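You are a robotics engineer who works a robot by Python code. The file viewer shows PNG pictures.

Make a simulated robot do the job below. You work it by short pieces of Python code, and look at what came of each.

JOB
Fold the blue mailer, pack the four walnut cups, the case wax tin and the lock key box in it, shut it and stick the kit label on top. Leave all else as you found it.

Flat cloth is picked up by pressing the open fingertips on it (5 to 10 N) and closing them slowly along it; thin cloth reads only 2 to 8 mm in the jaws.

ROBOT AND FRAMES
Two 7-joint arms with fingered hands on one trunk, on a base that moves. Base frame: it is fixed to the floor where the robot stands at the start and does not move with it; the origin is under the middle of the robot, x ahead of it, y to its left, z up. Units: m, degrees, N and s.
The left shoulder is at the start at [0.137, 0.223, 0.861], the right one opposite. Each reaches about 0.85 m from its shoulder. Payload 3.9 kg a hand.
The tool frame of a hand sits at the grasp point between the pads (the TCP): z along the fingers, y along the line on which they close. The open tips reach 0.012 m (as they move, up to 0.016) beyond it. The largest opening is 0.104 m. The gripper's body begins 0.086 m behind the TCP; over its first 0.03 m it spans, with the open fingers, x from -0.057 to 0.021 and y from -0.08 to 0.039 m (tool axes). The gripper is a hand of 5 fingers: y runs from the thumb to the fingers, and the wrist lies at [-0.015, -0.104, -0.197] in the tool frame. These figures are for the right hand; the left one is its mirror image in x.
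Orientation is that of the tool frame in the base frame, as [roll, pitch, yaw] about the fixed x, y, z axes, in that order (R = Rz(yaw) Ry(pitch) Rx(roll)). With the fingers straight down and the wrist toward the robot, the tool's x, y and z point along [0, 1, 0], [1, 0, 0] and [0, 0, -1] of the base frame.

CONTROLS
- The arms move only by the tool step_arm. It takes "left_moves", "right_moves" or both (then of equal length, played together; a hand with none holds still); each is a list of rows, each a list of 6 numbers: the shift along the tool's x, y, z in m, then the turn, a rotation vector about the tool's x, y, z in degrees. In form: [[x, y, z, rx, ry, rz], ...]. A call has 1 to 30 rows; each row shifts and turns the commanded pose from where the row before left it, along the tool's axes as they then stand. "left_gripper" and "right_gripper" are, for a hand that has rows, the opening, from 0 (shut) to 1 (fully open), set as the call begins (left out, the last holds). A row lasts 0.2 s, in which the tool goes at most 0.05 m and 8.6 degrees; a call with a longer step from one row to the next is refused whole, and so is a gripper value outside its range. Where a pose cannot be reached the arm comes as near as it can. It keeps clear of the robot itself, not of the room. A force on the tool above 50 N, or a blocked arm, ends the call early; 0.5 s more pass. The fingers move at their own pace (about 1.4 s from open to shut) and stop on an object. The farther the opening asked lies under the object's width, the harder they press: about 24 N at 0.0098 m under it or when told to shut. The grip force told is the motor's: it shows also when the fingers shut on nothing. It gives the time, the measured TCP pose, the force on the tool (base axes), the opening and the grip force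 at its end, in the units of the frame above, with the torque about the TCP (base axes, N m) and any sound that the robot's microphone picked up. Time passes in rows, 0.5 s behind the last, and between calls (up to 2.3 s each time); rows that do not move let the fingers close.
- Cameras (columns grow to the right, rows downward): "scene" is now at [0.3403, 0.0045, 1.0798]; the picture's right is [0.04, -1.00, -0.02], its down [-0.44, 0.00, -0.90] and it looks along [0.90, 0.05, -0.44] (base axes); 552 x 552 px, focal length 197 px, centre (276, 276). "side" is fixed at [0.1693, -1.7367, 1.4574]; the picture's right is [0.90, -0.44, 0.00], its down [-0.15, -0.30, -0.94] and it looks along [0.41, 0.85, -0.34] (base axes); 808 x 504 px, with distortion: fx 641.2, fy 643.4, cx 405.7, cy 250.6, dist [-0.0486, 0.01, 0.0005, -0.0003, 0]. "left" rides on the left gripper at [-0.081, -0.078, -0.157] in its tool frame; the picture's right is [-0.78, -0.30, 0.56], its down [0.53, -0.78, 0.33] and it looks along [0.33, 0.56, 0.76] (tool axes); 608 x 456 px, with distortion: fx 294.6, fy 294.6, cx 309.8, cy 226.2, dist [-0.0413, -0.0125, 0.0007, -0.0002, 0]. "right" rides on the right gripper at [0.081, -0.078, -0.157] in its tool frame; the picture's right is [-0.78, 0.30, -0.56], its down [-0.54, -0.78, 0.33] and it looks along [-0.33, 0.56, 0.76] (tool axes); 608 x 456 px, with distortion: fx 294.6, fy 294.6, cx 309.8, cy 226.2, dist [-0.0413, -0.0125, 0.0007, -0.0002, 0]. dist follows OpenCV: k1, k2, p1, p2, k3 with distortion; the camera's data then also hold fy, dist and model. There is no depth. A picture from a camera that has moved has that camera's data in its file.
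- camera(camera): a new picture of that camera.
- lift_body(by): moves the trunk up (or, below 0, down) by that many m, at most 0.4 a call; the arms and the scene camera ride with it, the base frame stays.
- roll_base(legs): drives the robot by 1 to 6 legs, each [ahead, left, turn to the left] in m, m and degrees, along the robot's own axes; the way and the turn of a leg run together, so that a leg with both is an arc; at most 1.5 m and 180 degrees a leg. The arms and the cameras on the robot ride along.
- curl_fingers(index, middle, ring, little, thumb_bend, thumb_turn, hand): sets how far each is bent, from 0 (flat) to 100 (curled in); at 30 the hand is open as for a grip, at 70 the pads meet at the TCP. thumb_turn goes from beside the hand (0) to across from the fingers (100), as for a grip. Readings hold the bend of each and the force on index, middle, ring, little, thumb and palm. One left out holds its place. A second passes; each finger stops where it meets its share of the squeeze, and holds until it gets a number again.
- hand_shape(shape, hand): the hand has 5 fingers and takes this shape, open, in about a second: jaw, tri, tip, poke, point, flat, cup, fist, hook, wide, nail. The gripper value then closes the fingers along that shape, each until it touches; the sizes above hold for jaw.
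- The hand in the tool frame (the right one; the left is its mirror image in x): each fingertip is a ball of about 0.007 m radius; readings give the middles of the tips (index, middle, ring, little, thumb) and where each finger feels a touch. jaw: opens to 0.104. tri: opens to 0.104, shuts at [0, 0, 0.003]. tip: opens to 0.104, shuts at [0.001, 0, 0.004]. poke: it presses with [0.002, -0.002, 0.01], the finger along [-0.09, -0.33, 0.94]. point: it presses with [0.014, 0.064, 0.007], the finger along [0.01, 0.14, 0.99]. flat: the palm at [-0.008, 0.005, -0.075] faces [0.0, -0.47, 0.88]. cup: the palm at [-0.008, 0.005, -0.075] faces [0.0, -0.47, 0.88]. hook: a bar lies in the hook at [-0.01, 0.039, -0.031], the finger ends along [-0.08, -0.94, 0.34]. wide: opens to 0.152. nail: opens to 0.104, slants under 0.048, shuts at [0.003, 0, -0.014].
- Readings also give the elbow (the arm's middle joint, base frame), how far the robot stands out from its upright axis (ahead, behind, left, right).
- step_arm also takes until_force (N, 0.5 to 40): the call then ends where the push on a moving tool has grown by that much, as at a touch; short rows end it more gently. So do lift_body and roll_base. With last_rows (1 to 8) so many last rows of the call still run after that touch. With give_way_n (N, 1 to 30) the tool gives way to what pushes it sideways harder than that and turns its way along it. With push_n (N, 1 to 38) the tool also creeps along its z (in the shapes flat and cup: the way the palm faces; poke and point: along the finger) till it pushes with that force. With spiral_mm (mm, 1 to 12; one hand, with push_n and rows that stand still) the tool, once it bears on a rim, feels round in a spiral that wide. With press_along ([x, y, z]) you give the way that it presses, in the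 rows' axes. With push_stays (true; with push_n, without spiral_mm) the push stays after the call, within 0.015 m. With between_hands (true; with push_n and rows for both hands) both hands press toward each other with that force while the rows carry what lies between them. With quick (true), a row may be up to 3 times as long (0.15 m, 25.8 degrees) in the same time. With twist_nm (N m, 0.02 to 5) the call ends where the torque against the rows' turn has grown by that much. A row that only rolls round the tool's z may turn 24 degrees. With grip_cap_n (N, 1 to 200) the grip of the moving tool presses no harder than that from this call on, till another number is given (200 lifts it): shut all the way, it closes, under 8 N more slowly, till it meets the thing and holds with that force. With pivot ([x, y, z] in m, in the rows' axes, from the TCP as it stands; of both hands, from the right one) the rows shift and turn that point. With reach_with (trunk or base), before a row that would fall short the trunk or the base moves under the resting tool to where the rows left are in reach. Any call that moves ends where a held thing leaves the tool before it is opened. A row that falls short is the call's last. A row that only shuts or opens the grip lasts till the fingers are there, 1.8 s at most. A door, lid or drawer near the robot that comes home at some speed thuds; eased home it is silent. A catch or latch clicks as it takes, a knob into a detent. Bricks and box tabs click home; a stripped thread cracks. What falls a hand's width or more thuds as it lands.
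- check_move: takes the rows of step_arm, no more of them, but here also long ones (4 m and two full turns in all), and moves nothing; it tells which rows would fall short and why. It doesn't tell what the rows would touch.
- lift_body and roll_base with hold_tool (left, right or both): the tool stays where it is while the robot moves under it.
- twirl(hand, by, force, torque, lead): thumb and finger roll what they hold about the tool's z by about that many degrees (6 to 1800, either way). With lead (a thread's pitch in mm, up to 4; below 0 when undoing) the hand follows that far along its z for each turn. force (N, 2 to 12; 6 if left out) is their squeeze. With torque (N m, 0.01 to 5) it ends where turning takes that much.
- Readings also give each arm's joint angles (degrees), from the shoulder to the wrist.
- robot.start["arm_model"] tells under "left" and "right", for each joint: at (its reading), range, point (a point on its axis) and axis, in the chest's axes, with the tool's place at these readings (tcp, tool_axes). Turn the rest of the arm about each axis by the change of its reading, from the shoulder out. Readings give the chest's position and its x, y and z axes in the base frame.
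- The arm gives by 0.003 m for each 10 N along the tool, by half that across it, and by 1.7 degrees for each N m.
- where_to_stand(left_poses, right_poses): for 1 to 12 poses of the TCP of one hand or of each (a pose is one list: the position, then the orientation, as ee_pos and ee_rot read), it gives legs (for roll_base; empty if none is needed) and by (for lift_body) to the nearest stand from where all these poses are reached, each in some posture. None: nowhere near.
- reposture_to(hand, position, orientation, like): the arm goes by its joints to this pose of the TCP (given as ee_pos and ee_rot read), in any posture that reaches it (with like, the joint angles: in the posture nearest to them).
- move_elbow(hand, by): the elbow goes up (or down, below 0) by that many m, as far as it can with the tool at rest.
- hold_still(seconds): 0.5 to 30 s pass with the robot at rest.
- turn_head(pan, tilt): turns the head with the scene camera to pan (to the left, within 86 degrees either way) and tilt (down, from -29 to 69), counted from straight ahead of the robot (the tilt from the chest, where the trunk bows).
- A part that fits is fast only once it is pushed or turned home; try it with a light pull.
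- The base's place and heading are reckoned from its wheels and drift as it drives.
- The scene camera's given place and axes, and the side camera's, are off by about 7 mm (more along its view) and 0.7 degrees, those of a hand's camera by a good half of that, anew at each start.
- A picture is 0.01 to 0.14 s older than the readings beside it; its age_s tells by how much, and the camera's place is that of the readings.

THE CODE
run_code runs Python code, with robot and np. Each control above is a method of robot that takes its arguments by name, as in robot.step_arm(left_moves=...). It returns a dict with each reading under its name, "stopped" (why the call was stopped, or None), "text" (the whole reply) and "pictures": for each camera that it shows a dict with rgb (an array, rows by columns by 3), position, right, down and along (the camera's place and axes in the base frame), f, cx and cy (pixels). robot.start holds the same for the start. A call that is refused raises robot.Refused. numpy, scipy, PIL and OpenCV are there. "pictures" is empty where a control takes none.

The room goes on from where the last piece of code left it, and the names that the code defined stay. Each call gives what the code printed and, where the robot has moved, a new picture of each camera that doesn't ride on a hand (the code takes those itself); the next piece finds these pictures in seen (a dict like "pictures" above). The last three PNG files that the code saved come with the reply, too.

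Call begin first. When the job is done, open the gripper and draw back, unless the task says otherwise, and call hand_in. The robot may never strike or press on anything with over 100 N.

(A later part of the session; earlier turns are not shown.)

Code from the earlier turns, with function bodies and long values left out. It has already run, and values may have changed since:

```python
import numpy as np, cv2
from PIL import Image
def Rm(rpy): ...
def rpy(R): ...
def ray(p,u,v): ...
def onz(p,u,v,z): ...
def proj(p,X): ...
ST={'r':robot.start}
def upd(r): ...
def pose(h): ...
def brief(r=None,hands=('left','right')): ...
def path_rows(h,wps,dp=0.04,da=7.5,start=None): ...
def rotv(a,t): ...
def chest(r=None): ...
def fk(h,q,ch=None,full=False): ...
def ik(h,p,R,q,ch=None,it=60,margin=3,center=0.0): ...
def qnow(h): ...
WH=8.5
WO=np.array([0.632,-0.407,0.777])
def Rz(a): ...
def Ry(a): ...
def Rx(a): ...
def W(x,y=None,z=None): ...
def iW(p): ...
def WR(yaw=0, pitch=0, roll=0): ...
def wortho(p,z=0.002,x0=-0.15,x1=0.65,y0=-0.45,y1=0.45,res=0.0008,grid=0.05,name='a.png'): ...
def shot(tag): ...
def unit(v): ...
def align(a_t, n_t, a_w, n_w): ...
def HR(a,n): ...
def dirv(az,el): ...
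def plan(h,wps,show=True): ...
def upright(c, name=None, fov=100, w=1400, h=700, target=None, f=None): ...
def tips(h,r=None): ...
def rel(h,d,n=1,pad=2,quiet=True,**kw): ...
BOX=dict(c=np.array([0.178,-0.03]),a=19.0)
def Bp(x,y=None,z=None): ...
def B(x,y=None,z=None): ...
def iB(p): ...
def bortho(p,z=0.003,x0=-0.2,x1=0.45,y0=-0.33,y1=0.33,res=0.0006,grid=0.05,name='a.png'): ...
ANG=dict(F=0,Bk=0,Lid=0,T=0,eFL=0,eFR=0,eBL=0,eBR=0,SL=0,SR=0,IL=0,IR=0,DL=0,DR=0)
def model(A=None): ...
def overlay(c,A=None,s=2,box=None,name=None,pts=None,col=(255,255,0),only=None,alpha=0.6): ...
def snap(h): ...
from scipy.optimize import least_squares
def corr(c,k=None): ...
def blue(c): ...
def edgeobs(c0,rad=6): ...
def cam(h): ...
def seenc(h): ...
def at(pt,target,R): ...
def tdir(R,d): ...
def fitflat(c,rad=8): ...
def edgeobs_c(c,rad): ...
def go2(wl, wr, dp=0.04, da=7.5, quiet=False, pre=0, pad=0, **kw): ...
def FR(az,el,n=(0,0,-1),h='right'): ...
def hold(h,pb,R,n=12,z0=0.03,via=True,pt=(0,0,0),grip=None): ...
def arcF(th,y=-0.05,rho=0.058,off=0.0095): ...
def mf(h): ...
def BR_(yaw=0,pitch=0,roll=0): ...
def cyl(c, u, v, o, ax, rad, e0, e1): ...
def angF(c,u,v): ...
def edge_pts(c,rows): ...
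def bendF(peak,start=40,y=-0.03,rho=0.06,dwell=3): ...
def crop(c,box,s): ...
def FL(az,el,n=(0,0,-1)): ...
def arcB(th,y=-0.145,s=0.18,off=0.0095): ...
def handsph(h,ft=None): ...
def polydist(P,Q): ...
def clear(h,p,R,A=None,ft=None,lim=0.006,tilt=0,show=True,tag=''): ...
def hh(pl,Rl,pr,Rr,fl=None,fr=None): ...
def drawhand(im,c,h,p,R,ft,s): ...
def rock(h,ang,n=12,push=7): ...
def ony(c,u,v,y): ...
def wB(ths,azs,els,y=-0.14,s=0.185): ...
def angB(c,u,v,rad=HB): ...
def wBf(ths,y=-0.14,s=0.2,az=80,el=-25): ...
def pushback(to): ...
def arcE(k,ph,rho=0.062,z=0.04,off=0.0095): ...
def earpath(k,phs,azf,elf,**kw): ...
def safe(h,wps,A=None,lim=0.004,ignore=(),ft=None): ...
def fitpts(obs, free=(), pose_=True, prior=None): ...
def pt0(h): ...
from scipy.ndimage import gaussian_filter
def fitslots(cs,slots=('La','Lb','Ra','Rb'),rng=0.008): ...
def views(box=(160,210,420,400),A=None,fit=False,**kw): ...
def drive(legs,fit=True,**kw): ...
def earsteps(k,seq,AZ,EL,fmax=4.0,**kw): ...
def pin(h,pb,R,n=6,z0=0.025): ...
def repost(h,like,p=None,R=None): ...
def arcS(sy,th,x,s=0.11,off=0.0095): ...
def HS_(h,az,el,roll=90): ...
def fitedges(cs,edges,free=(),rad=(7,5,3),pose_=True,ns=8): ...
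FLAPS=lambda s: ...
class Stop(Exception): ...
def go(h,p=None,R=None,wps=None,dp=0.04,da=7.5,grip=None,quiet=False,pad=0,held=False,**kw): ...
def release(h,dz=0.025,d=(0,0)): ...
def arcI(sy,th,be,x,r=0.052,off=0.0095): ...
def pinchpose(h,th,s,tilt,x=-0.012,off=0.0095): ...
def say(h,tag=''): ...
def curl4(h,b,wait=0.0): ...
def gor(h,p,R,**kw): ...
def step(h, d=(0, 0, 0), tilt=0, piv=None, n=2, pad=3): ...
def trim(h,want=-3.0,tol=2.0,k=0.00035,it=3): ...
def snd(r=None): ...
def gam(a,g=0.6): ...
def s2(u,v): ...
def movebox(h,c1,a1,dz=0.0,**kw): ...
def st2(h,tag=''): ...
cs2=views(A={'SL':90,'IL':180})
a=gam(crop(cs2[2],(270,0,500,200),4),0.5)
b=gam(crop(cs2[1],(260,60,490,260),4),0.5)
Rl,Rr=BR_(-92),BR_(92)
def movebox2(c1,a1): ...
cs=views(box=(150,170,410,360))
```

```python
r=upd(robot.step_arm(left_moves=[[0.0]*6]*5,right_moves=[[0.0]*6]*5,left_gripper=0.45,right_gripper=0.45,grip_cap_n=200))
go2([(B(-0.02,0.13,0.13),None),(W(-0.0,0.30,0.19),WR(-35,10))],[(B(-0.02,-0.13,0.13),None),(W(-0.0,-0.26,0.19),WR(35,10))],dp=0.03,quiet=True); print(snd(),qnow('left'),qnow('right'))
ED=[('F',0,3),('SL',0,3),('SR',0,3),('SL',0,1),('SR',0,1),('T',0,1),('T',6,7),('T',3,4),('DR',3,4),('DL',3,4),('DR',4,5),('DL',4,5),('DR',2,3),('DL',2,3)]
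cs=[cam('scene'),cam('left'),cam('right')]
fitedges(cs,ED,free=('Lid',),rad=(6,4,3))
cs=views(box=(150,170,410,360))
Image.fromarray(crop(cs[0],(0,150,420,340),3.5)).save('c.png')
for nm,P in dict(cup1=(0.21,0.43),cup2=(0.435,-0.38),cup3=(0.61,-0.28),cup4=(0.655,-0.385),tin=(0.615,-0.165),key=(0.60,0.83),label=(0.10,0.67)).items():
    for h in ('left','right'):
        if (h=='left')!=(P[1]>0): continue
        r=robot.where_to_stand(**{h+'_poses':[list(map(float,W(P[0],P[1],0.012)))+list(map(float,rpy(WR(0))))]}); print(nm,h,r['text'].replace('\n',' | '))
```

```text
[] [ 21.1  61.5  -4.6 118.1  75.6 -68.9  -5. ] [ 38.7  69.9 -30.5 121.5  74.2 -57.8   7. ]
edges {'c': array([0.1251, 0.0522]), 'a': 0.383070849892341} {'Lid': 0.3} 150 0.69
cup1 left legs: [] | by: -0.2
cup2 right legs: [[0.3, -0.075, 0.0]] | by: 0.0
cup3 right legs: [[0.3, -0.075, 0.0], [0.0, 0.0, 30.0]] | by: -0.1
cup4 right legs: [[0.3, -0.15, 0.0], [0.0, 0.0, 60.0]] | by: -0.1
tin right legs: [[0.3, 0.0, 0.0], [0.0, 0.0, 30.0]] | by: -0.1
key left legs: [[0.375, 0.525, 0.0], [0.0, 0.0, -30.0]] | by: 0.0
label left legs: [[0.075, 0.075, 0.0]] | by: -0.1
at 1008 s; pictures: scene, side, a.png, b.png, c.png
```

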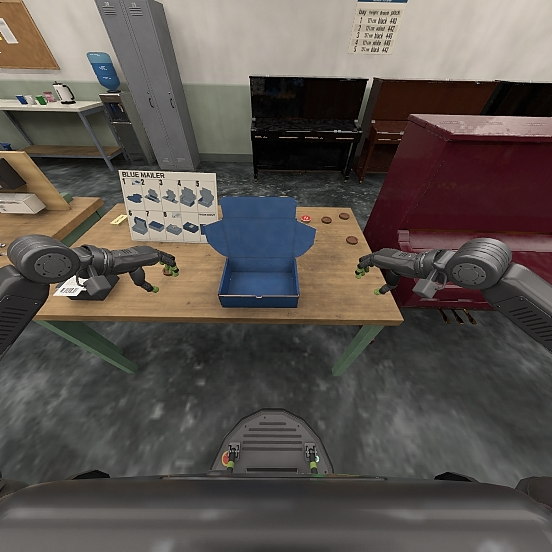

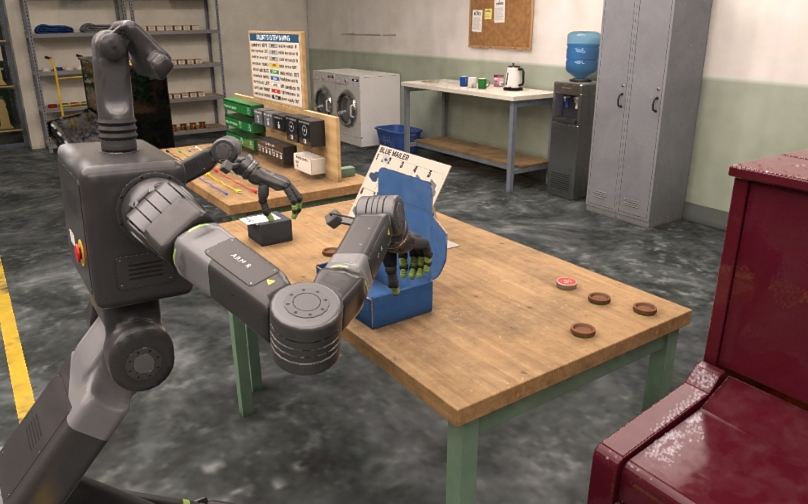

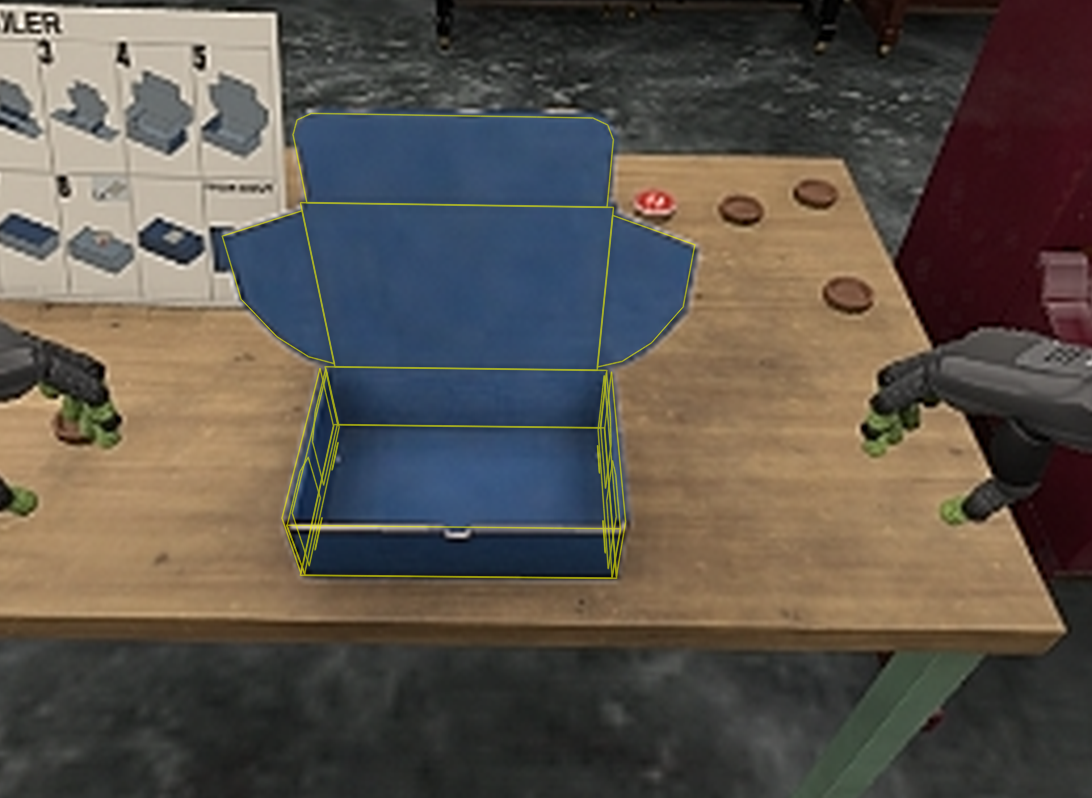

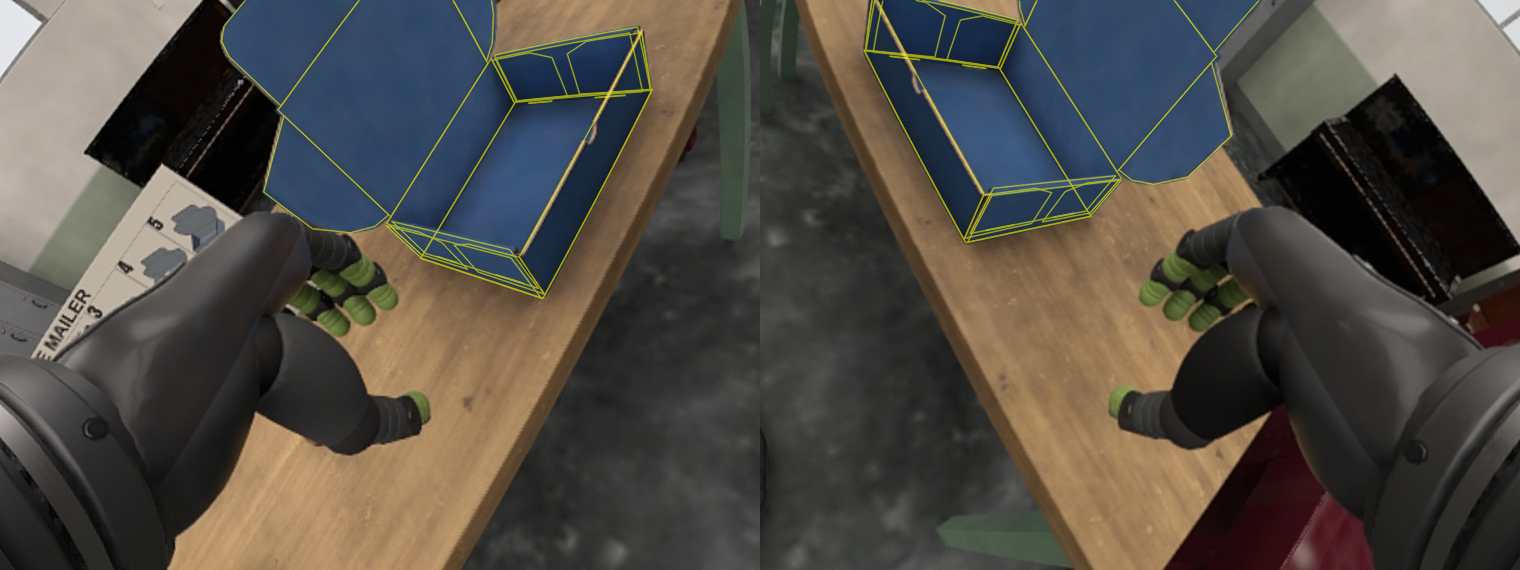

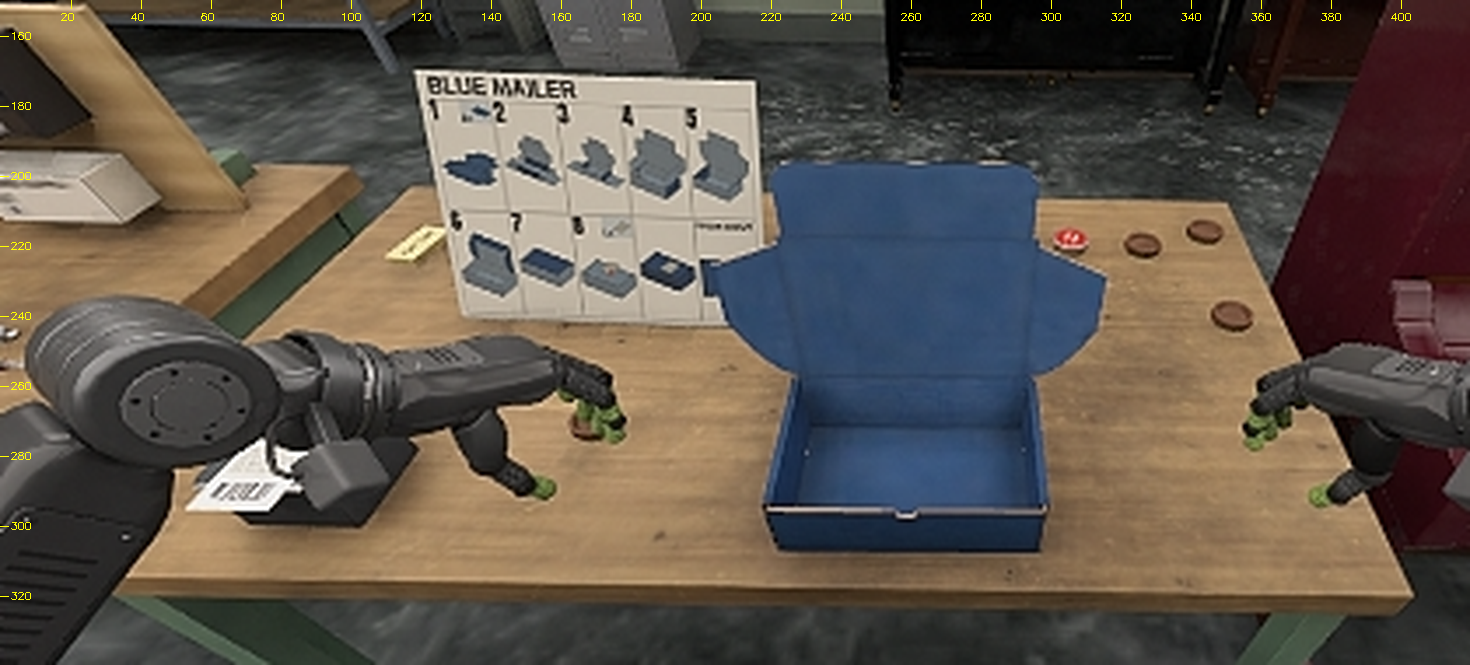

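```python
sd=cam('side'); sc=cs[0]
r=ST['r']; bx,by,bh=r['robot x, y, heading']; print(iW([bx,by,0]),r['chest position'])
def onrobot(u,v,yl):
    d=ray(sd,u,v); d=d[1] if isinstance(d,tuple) else d; o=np.array(sd['position']); n=Rz(bh)[:,1]; t=((np.array([bx,by,0])+n*yl-o)@n)/(d@n); P=o+t*d; return ((P-[bx,by,0])@Rz(bh)).round(3)
for nm,u,v,yl in (('chest front low',191,292,-0.14),('chest back low',98,308,-0.14),('waist c',134,357,-0.10),('waist front',169,352,-0.10),('waist low',140,392,-0.10),('thigh',110,430,-0.08),('thigh2',75,500,-0.08),('shoulder',150,205,-0.223)): print(nm,onrobot(u,v,yl))
IT={}
for nm,us,ud,h in (('tin',(305.5,217.5),(566.5,281.5),0.018),('cup3',(326,219),(599,297),0.012),('cup4',(343.7,215.3),(645,307),0.012),('cup2',(351.5,239.3),(582.5,328.5),0.012)):
    print(nm,iW(onz(sc,*us,WO[2]+h)).round(3),iW(onz(sd,*ud,WO[2]+h)).round(3))
print('key',[iW(onz(sc,u,v,WO[2]+0.015)).round(3) for u,v in ((110,223.5),(118,224),(127,215),(120,214.5))])
Image.fromarray(crop(sd,(520,255,700,350),7)).save('a.png')
Image.fromarray(crop(sd,(0,130,300,504),2.6)).save('b.png')
```

```text
[-0.4509 -0.0017 -0.7805] [0.1743, -0.4786, 1.1668]
chest front low [ 0.072 -0.14   0.999]
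chest back low [-0.084 -0.14   1.009]
waist c [-0.034 -0.1    0.882]
waist front [ 0.028 -0.1    0.874]
waist low [-0.034 -0.1    0.809]
thigh [-0.095 -0.08   0.737]
thigh2 [-0.178 -0.08   0.613]
shoulder [ 0.005 -0.223  1.191]
tin [ 0.604 -0.166  0.018] [ 0.597 -0.17   0.018]
cup3 [ 0.602 -0.278  0.012] [ 0.598 -0.279  0.012]
cup4 [ 0.644 -0.385  0.012] [ 0.643 -0.385  0.012]
cup2 [ 0.426 -0.374  0.012] [ 0.424 -0.374  0.012]
key [array([0.517, 0.844, 0.015]), array([0.514, 0.801, 0.015]), array([0.6  , 0.8  , 0.015]), array([0.604, 0.839, 0.015])]
at 1008 s; pictures: a.png, b.png
```

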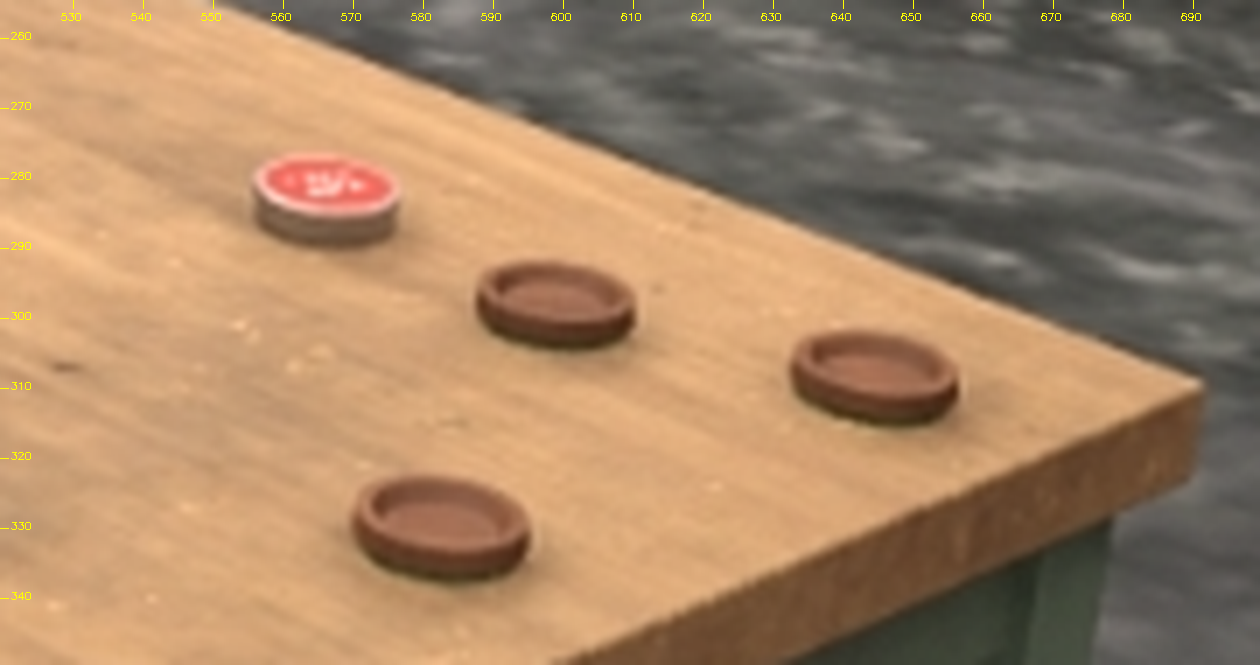

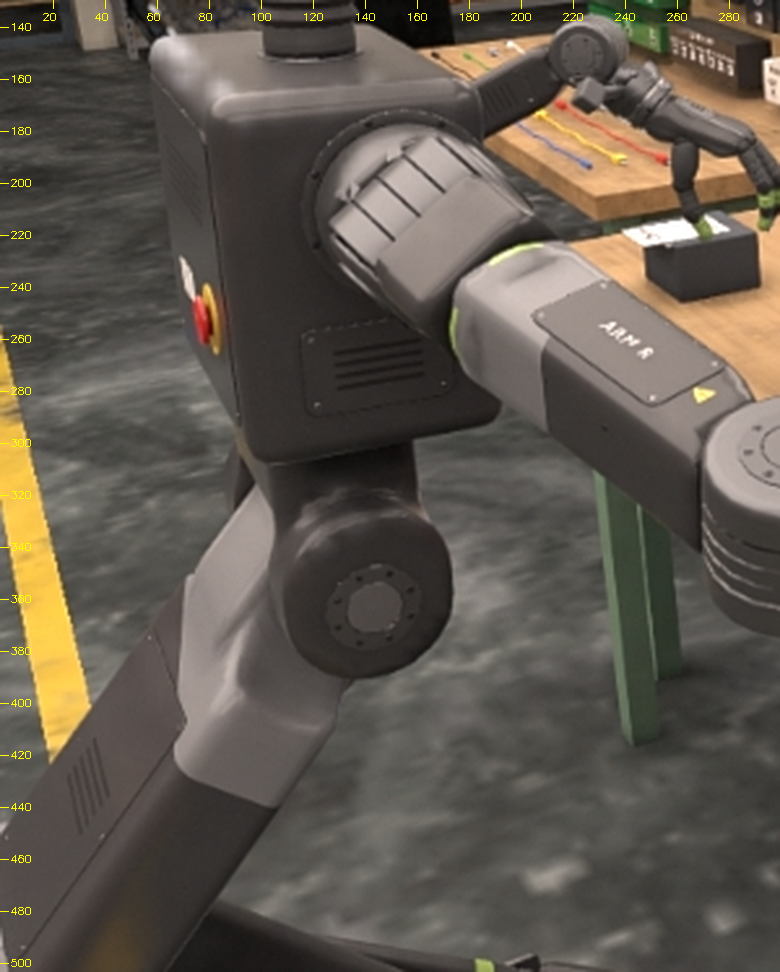

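```python
print('leg foot',iW(onz(sc,337,373,0.0)).round(3),'base front',iW(onz(sc,272,408,0.22)).round(3),iW(onz(sc,333,470,0.22)).round(3))
IT=dict(cup1=(0.21,0.43),cup2=(0.425,-0.374),cup3=(0.60,-0.278),cup4=(0.644,-0.385),tin=(0.60,-0.168),key=(0.558,0.821))
def basew():
    bx,by,bh=ST['r']['robot x, y, heading']; p=iW([bx,by,0]); return np.array([p[0],p[1],bh-WH])
def driveto(*tg,**kw):
    cur=basew(); legs=[]
    for t in tg:
        t=np.array(t,float); d=Rz(-cur[2])@np.r_[t[:2]-cur[:2],0]; dh=t[2]-cur[2]
        if np.hypot(d[0],d[1])>0.002: legs.append([float(d[0]),float(d[1]),0.0])
        if abs(dh)>0.3: legs.append([0.0,0.0,float(dh)])
        cur=t
    r=upd(robot.roll_base(legs=legs,**kw)); print('base',basew().round(3),r['stopped'],snd())
def fitbox(cs=None,free=(),rad=(9,6,4,3),E=None):
    cs=cs or [cam('scene'),cam('left'),cam('right')]; fitedges(cs,E or ED,free=free,rad=rad); return cs
go2([(W(-0.06,0.28,0.2),WR(-30,10))],[(W(-0.10,-0.28,0.2),WR(20,10))],quiet=True)
driveto((-0.31,0.10,0))
cs=fitbox()
upd(robot.hand_shape(shape='tri',hand='left')); print(ST['r']['left_fingertips'])
r=upd(robot.step_arm(left_moves=[[0.0]*6]*3,left_gripper=0.72)); print(r['left_fingertips'],r['left_grip_width'])
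go('left',W(0.20,0.43,0.075),WR(-40),quiet=True)
cs=views(box=(120,190,400,400))
```

```text
leg foot [ 0.045 -0.423 -0.78 ] base front [-0.184 -0.001 -0.56 ] [-0.4   -0.262 -0.56 ]
base [-0.307  0.098  0.1  ] None []
edges {'c': array([0.123 , 0.0502]), 'a': 0.5013107340293406} {} 151 0.73
[[-0.0082, 0.0579, 0.0031], [0.0088, 0.0586, 0.0043], [0.0251, -0.007, -0.0513], [0.036, -0.0077, -0.0579], [0.0, -0.0589, 0.003]]
[[-0.008, 0.0441, 0.0049], [0.0082, 0.0454, 0.0044], [0.0254, -0.0073, -0.0556], [0.0358, -0.0085, -0.0604], [0.0002, -0.0447, 0.0036]] 0.0734
at 1016 s; pictures: scene, side, a.png, b.png
```

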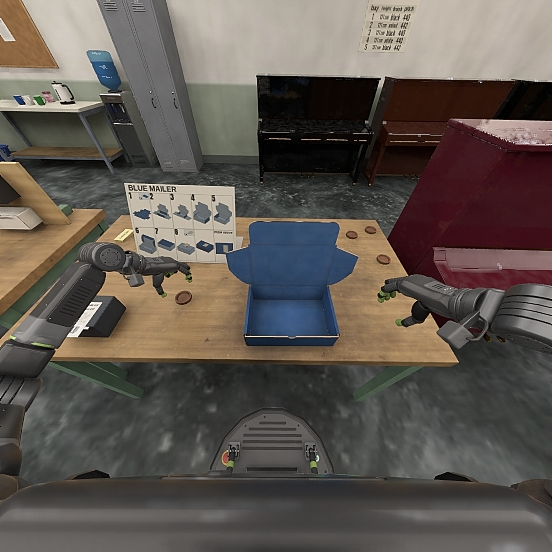

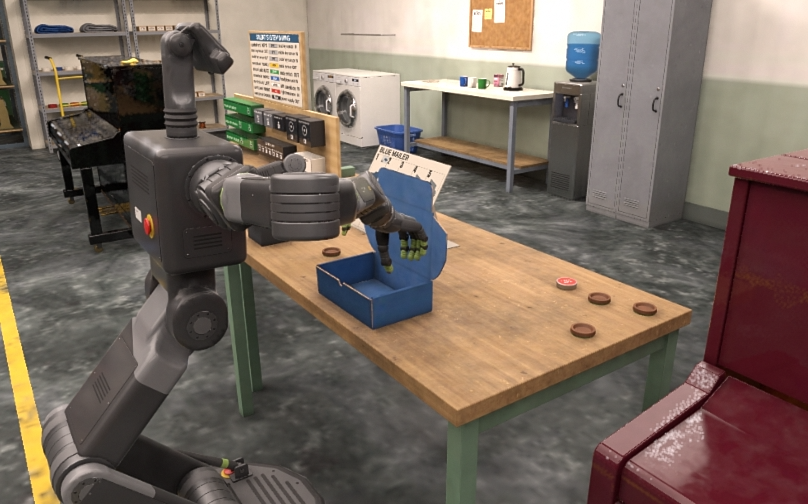

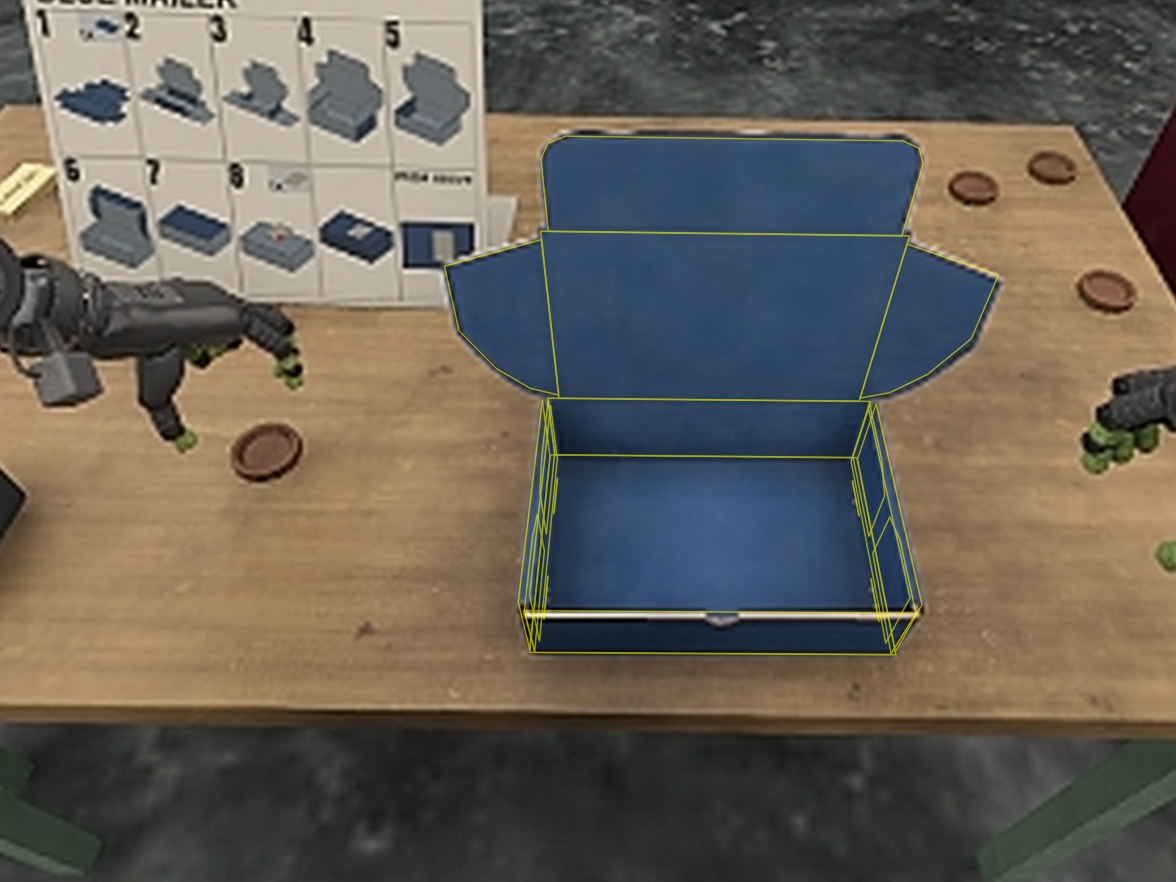

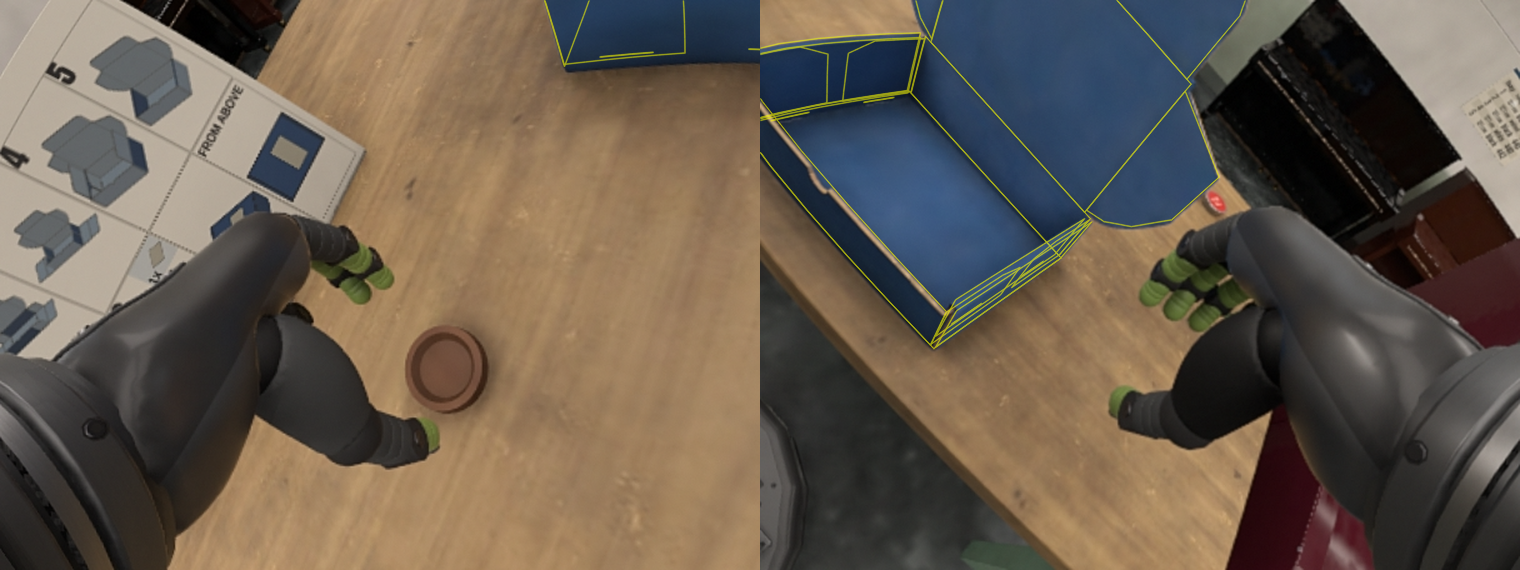

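```python
from scipy.spatial import ConvexHull
def redness(c):
    a=gaussian_filter(c['rgb'].astype(float),(0.6,0.6,0)); return (a[...,0]-a[...,1])/(a[...,0]+a[...,1]+10)
def circ(x,y,r,z,n=48):
    t=np.linspace(0,2*np.pi,n,endpoint=False); return W(np.c_[x+r*np.cos(t),y+r*np.sin(t),np.full(n,z)])
def fitpuck(cs,xy,r=0.029,h=0.014,free=False,z0=0.0,thr=0.155,toponly=False,name='a.png'):
    O=[]; ims=[]
    for c in cs:
        S=redness(c); u0=proj(c,W(xy[0],xy[1],z0+h))[0]; rp=np.ptp(proj(c,circ(*xy,r,z0+h)),axis=0).max()/2
        m=((S>thr)).astype(np.uint8); yy,xx=np.mgrid[:S.shape[0],:S.shape[1]]; m[np.hypot(xx-u0[0],yy-u0[1])>2.2*rp+3]=0
        m=cv2.morphologyEx(m,cv2.MORPH_CLOSE,np.ones((3,3),np.uint8)); n,lab,stt,cen=cv2.connectedComponentsWithStats(m)
        if n<2: continue
        k=1+np.argmax(stt[1:,4]/(1+(np.linalg.norm(cen[1:]-u0,axis=1)/rp)**2)); pts=np.argwhere(lab==k)[:,::-1].astype(float)
        if len(pts)<12: continue
        ang=np.linspace(0,2*np.pi,24,endpoint=False); D=np.c_[np.cos(ang),np.sin(ang)]; O.append((c,D,(pts@D.T).max(0)+0.4))
    def sil(c,x):
        P=circ(x[0],x[1],x[2],z0+x[3]); 
        if not toponly: P=np.r_[P,circ(x[0],x[1],x[2]-0.001,z0+0.002)]
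        return proj(c,P)
    def f(x): return np.r_[np.concatenate([(sil(c,x)@D.T).max(0)-s for c,D,s in O]),(x[2:]-[r,h])*(100 if free else 1e4)]
    so=least_squares(f,np.r_[xy,r,h],loss='soft_l1',x_scale=0.003); x=so.x
    for c,D,s in O:
        uv=sil(c,x); u0=uv.mean(0); R_=int(np.ptp(uv,axis=0).max()*1.1)+4; bx=(int(u0[0])-R_,int(u0[1])-R_,int(u0[0])+R_,int(u0[1])+R_); sc_=400/(2*R_)
        im=np.array(Image.fromarray(c['rgb']).crop(bx).resize((400,400),Image.BICUBIC))
        for q in (uv-bx[:2]+0.5)*sc_: cv2.circle(im,(int(q[0]),int(q[1])),1,(255,255,0),-1)
        ims.append(im)
    if name: Image.fromarray(np.hstack(ims)).save(name)
    print('puck',x.round(4),len(O),'rms',np.sqrt((so.fun[:-2]**2).mean()).round(2)); return x
x=fitpuck(cs[:2],IT['cup1'],free=True)
fitpuck(cs[:1],IT['cup1'],r=x[2],h=x[3],name=None); fitpuck(cs[1:2],IT['cup1'],r=x[2],h=x[3],name=None)
FTtri=np.array([[0.008,0.042,0.0045],[-0.0085,0.043,0.0044],[-0.0254,-0.0073,-0.0556],[-0.0358,-0.0085,-0.0604],[0,-0.0425,0.0036]])
def GR(h,yaw,tilt=0):
    # yaw in the work frame; tilt lifts the little-finger side (turn about the closing line)
    return WR(yaw)@Ry(tilt*(1 if h=='right' else -1))
def margin(h,p,R,ft,items=()):
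    C,r,nm=handsph(h,ft*np.array([1 if h=='right' else -1,1,1])); P=iB(p+C@R.T); best=(9,'')
    for k,Q in model().items():
        if k.startswith(('slot','base','e')): continue
        d=polydist(P,Q)-r-0.0015; i=d.argmin()
        if d[i]<best[0]: best=(d[i],k+'-'+nm[i])
    for (x_,y_,r_,h_) in items:
        d=np.hypot(np.maximum(np.hypot(P[:,0]-x_,P[:,1]-y_)-r_,0),np.maximum(P[:,2]-h_-0.003,0))-r; i=d.argmin()
        if d[i]<best[0]: best=(d[i],'item-'+nm[i])
    return best
R_=GR('right',90,20); print('check tilt',iW(W(0,0,0)+R_@[-0.043,0,0]).round(3))
def search(h,xy,items=(),ft=FTtri,tilts=(0,10,20,30),top=4):
    out=[]; sg=1 if h=='right' else -1
    for t in tilts:
        for yaw in range(-45,121,15):
            R=GR(h,sg*yaw+BOX['a'],t); m=min((margin(h,B(xy[0],xy[1],0.0145+dz),R,ft,items) for dz in (0,0.03,0.06)),key=lambda a:a[0]); out.append((round(m[0]*1000),sg*yaw,t,m[1]))
    out.sort(reverse=True); print(h,xy,[max([o for o in out if o[2]==t]) for t in tilts])
for h,xy,it in (('left',(0.045,0.068),[]),('left',(0.035,0.06),[]),('right',(0.045,0),[(0.045,0.068,.029,.014)]),('right',(0.045,-0.068),[(0.045,0.0,.029,.014)]),('right',(-0.022,-0.07),[(0.045,0.0,.029,.014),(0.045,-0.068,.029,.014)]),('right',(-0.022,-0.0),[(0.045,0.0,.029,.014),(0.045,-0.068,.029,.014),(0.045,0.068,.029,.014),(-0.022,-0.07,.029,.014)])):
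    search(h,xy,it)
```

```text
puck [0.2043 0.4289 0.0288 0.0092] 2 rms 0.66
puck [0.2032 0.4259 0.0288 0.0092] 1 rms 0.46
puck [0.2043 0.429  0.0288 0.0093] 1 rms 0.59
check tilt [ 0.04   0.    -0.015]
left (0.045, 0.068) [(-1, 45, 0, 'Bk-indextip'), (-5, 45, 10, 'IL-little'), (-9, 45, 20, 'IL-ring'), (-10, 15, 30, 'SL-palm')]
left (0.035, 0.06) [(9, 45, 0, 'Bk-indextip'), (2, 45, 10, 'IL-little'), (-9, 45, 20, 'IL-palm'), (-11, 15, 30, 'IL-palm')]
right (0.045, 0) [(-1, -45, 0, 'Bk-indextip'), (-2, -45, 10, 'Bk-indextip'), (-2, -45, 20, 'Bk-indextip'), (-2, -45, 30, 'Bk-indextip')]
right (0.045, -0.068) [(-1, -45, 0, 'Bk-indextip'), (-5, -45, 10, 'IR-little'), (-9, -45, 20, 'IR-ring'), (-10, -15, 30, 'SR-palm')]
right (-0.022, -0.07) [(8, 60, 0, 'IR-thumb'), (6, 60, 10, 'IR-thumb'), (1, 60, 20, 'IR-thumb'), (-7, 60, 30, 'IR-palm')]
right (-0.022, -0.0) [(3, -45, 0, 'item-indextip'), (3, -45, 10, 'item-indextip'), (2, 60, 20, 'item-thumbtip'), (1, 60, 30, 'item-thumbtip')]
at 1016 s; pictures: a.png
```

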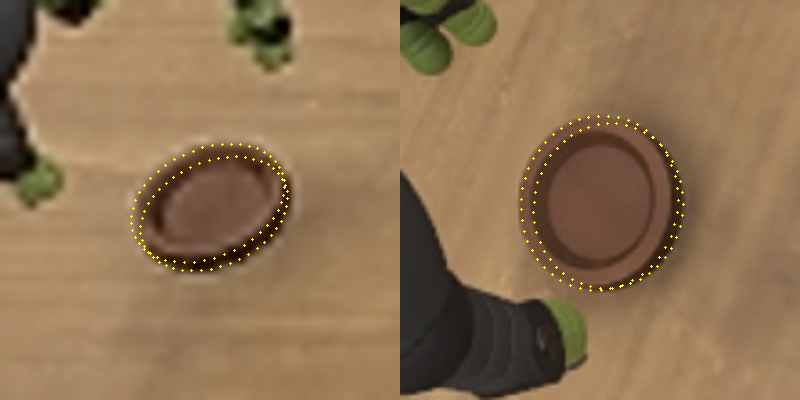

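```python
def GR(h,yaw,tilt=0): return WR(yaw)@Ry(-tilt*(1 if h=='right' else -1))
FTtri=np.array([[0.008,0.040,0.0045],[-0.0085,0.041,0.0044],[-0.0254,-0.0073,-0.0556],[-0.0358,-0.0085,-0.0604],[0,-0.0405,0.0036]])
def search(h,xy,items=(),ft=FTtri,tilts=(0,8),top=4):
    sg=1 if h=='right' else -1
    for t in tilts:
        out=[]
        for yaw in range(-45,121,15):
            R=GR(h,sg*yaw+BOX['a'],t); m=min((margin(h,B(xy[0],xy[1],0.0145+dz),R,ft,items) for dz in (0,0.03,0.06)),key=lambda a:a[0]); out.append((round(m[0]*1000),sg*yaw,m[1]))
        out.sort(reverse=True); print(h,xy,t,out[:top])
c_=lambda x,y:(x,y,.0285,.012)
L=dict(cup1=(0.035,0.066),cup2=(0.035,0.0),cup3=(0.035,-0.066),cup4=(-0.028,-0.066),tin=(-0.028,0.0))
search('left',L['cup1'])
search('right',L['cup2'],[c_(*L['cup1'])])
search('right',L['cup3'],[c_(*L['cup2'])])
search('right',L['cup4'],[c_(*L[k]) for k in ('cup2','cup3')])
search('right',L['tin'],[c_(*L[k]) for k in ('cup1','cup2','cup3','cup4')])
for yaw in (45,0,-45,-90):
    R=GR('left',yaw); print(yaw); plan('left',[(B(0.035,0.066,0.15),R),(B(0.035,0.066,0.015),R)])
```

```text
left (0.035, 0.066) 0 [(6, 45, 'IL-little'), (1, 30, 'Bk-middle'), (-5, -45, 'Lid-palm'), (-6, 15, 'Bk-middle')]
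left (0.035, 0.066) 8 [(7, -75, 'Lid-palm'), (5, -90, 'IL-thumb'), (4, -60, 'Lid-palm'), (3, 45, 'Lid-palm')]
right (0.035, 0.0) 0 [(10, -45, 'item-thumbtip'), (1, -30, 'Bk-middle'), (-5, 45, 'Lid-palm'), (-6, -15, 'Bk-middle')]
right (0.035, 0.0) 8 [(3, 45, 'Bk-middle'), (3, -45, 'Lid-palm'), (-1, -30, 'Bk-middle'), (-5, 60, 'item-indextip')]
right (0.035, -0.066) 0 [(6, -45, 'IR-little'), (1, -30, 'Bk-middle'), (-5, 45, 'Lid-palm'), (-6, -15, 'Bk-middle')]
right (0.035, -0.066) 8 [(3, 45, 'Bk-middle'), (3, -45, 'Lid-palm'), (-1, -30, 'Bk-middle'), (-5, 60, 'item-indextip')]
right (-0.028, -0.066) 0 [(9, 60, 'item-middle'), (8, 75, 'IR-thumb'), (6, 105, 'IR-thumb'), (5, 90, 'IR-thumb')]
right (-0.028, -0.066) 8 [(10, 60, 'item-middletip'), (9, 75, 'IR-thumb'), (5, 120, 'IR-thumb'), (5, 90, 'IR-thumb')]
right (-0.028, 0.0) 0 [(1, -45, 'item-indextip'), (0, 60, 'item-thumbtip'), (0, 45, 'item-middletip'), (-3, 120, 'Lid-wrist')]
right (-0.028, 0.0) 8 [(1, -45, 'item-indextip'), (0, 120, 'item-thumbtip'), (0, 60, 'item-thumbtip'), (0, 45, 'item-middletip')]
45
 q [  91.    9.  -94.   96.   60. -110.  128.] err 0.000 elbow [0.039 0.354 0.371] wrist [0.073 0.053 0.347]
 q [  79.    7. -104.   88.   49.  -99.  132.] err 0.000 elbow [0.03  0.34  0.299] wrist [0.073 0.053 0.212]
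0
 q [  51.   10.  -49.  111.   16. -110.   54.] err 0.000 elbow [-0.037  0.362  0.172] wrist [0.053 0.132 0.347]
 q [ 39.  14. -56. 103.   7. -91.  57.] err 0.000 elbow [-0.09   0.384  0.126] wrist [0.053 0.132 0.212]
-45
 q [ 52.  19. -44. 108.  46. -89.  14.] err 0.000 elbow [-0.042  0.418  0.185] wrist [0.094 0.201 0.347]
 q [ 39.  21. -49. 100.  37. -71.   8.] err 0.000 elbow [-0.094  0.426  0.137] wrist [0.094 0.201 0.212]
-90
 q [ 58.  18. -43.  91.  76. -89. -36.] err 0.000 elbow [-0.02   0.412  0.213] wrist [0.172 0.221 0.347]
 q [ 47.  18. -47.  83.  70. -77. -48.] err 0.000 elbow [-0.059  0.41   0.162] wrist [0.172 0.221 0.212]
at 1016 s; pictures: none, as the robot has not moved
```

```python
def pick(h,xy,yaw,z=0.0135,cap=10,z0=0.05,lift=0.05,op=None):
    R=GR(h,yaw)
    go(h,W(xy[0],xy[1],z0),R,quiet=True,grip=op,pad=1)
    r=go(h,W(xy[0],xy[1],z),R,dp=0.005,until_force=3,quiet=True); print(' down',iW(pose(h)[0]).round(4),r['stopped'],mf(h))
    if r['stopped']:
        if iW(pose(h)[0])[2]>z+0.004: raise Stop('touched early')
        rel(h,(0,0,0.001),pad=1)
    r=upd(robot.step_arm(**{h+'_moves':[[0.0]*6]*8,h+'_gripper':0.0},grip_cap_n=cap)); print(' grip',r[h+'_grip_width'],r[h+'_finger forces'],mf(h),tips(h)[[0,1,4],2].round(4))
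    p,R=pose(h); r=go(h,p+[0,0,lift],R,dp=0.008,quiet=True,pad=4); print(' lifted',r[h+'_grip_width'],r[h+'_finger forces'],mf(h),snd())
    return iW(p)[2]
zg=pick('left',(0.2043,0.4285),-50)
cs=views(box=(120,190,400,400))
```

```text
down [0.2053 0.4283 0.0129] None [-0.24  0.44 -0.3 ]
 grip 0.0485 [4.5, 5.6, 0.0, 0.0, 9.5, 0.1] [-0.01  0.02  0.02] [0.0087 0.0086 0.0106]
 lifted 0.0485 [4.5, 5.7, 0.0, 0.1, 9.5, 0.0] [ 0.02 -0.08  0.03] []
at 1024 s; pictures: scene, side, a.png, b.png
```

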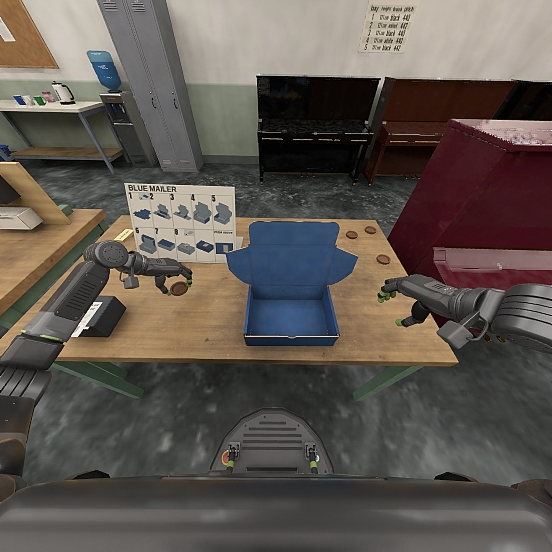

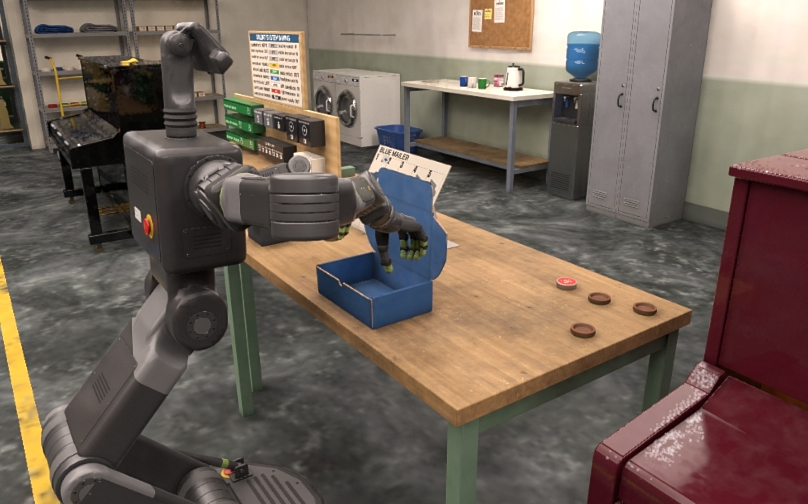

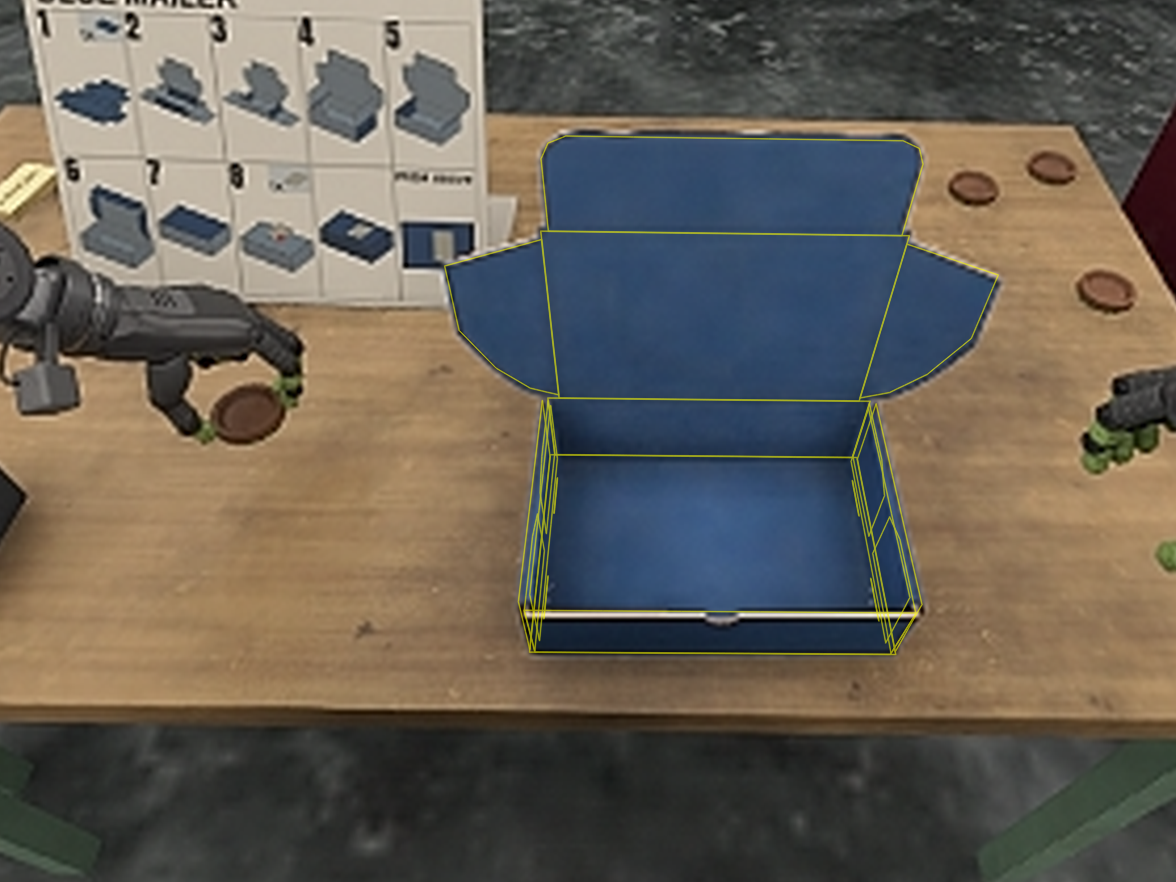

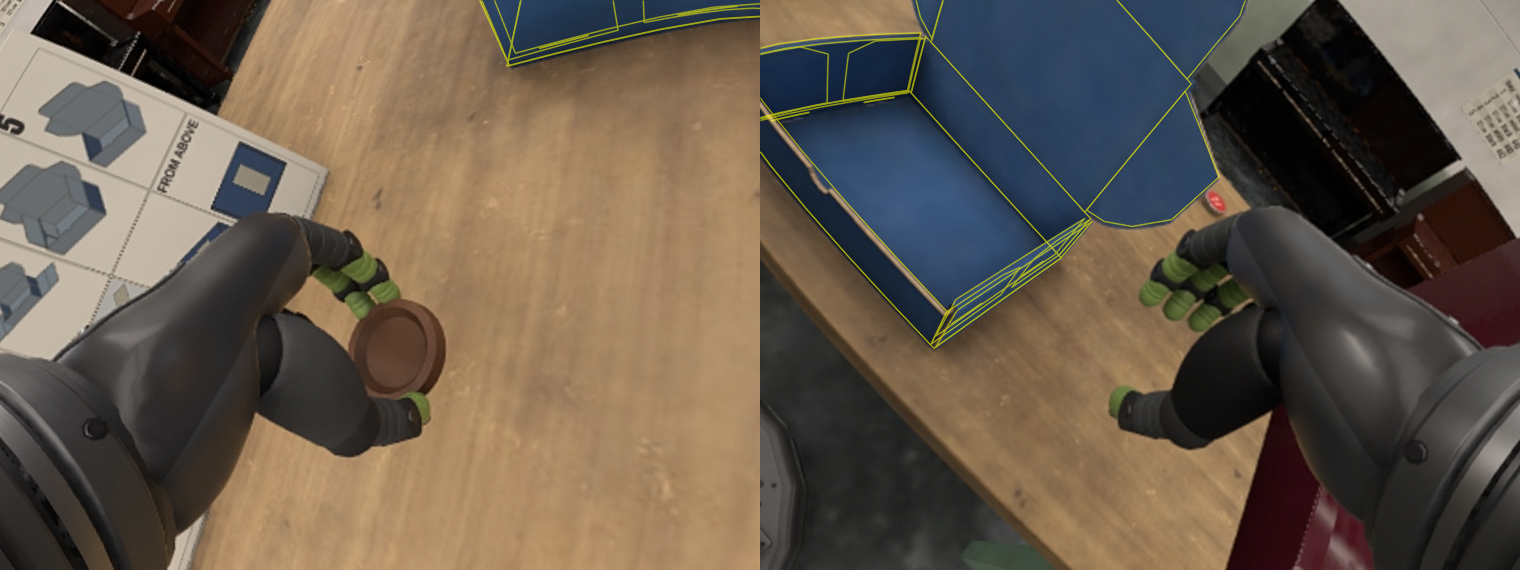

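```python
def place(h,xy,yaw,z,via=(),op=0.6,slide=None,ztop=0.135,up=True):
    R=GR(h,yaw+BOX['a']); w=list(via)+[(B(xy[0]-0.01,xy[1],ztop),R),(B(xy[0],xy[1],z+0.012),R)]
    if not safe(h,w): raise Stop('close')
    t=robot.check_move(**{h+'_moves':path_rows(h,w,0.15,25)})['text'].split('\n')[0]
    if 'every' not in t: raise Stop(t)
    go(h,wps=w,dp=0.025,quiet=True,pad=2); print(' above',iB(pose(h)[0]).round(4),ST['r'][h+'_grip_width'],mf(h))
    r=gor(h,B(xy[0],xy[1],z-0.006),R,dp=0.002,until_force=1.2,quiet=True); print(' touch',iB(pose(h)[0]).round(4),r['stopped'] is not None,mf(h))
    r=upd(robot.step_arm(**{h+'_moves':[[0.0]*6]*4,h+'_gripper':op})); print(' open',r[h+'_grip_width'],r[h+'_finger forces'],snd())
    if up:
        p,R=pose(h); gor(h,p+[0,0,0.03],R,dp=0.01,quiet=True); gor(h,B(xy[0]-0.025,xy[1],ztop),R,dp=0.025,quiet=True); print(snd())
place('left',(0.02,0.045),-85,zg+0.003,via=[(W(0.17,0.41,0.14),GR('left',-55)),(W(0.11,0.28,0.14),GR('left',-70))],op=0.62)
cs=views(box=(120,190,400,400))
```

```text
above [0.0194 0.0436 0.027 ] 0.048 [ 0.29 -0.13 -0.91]
 touch [0.0196 0.0472 0.0159] True [0.55 0.32 0.8 ]
 open 0.0639 [0.0, 0.1, 0.1, 0.1, 0.1, 0.0] []
[]
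at 1036 s; pictures: scene, side, a.png, b.png
```

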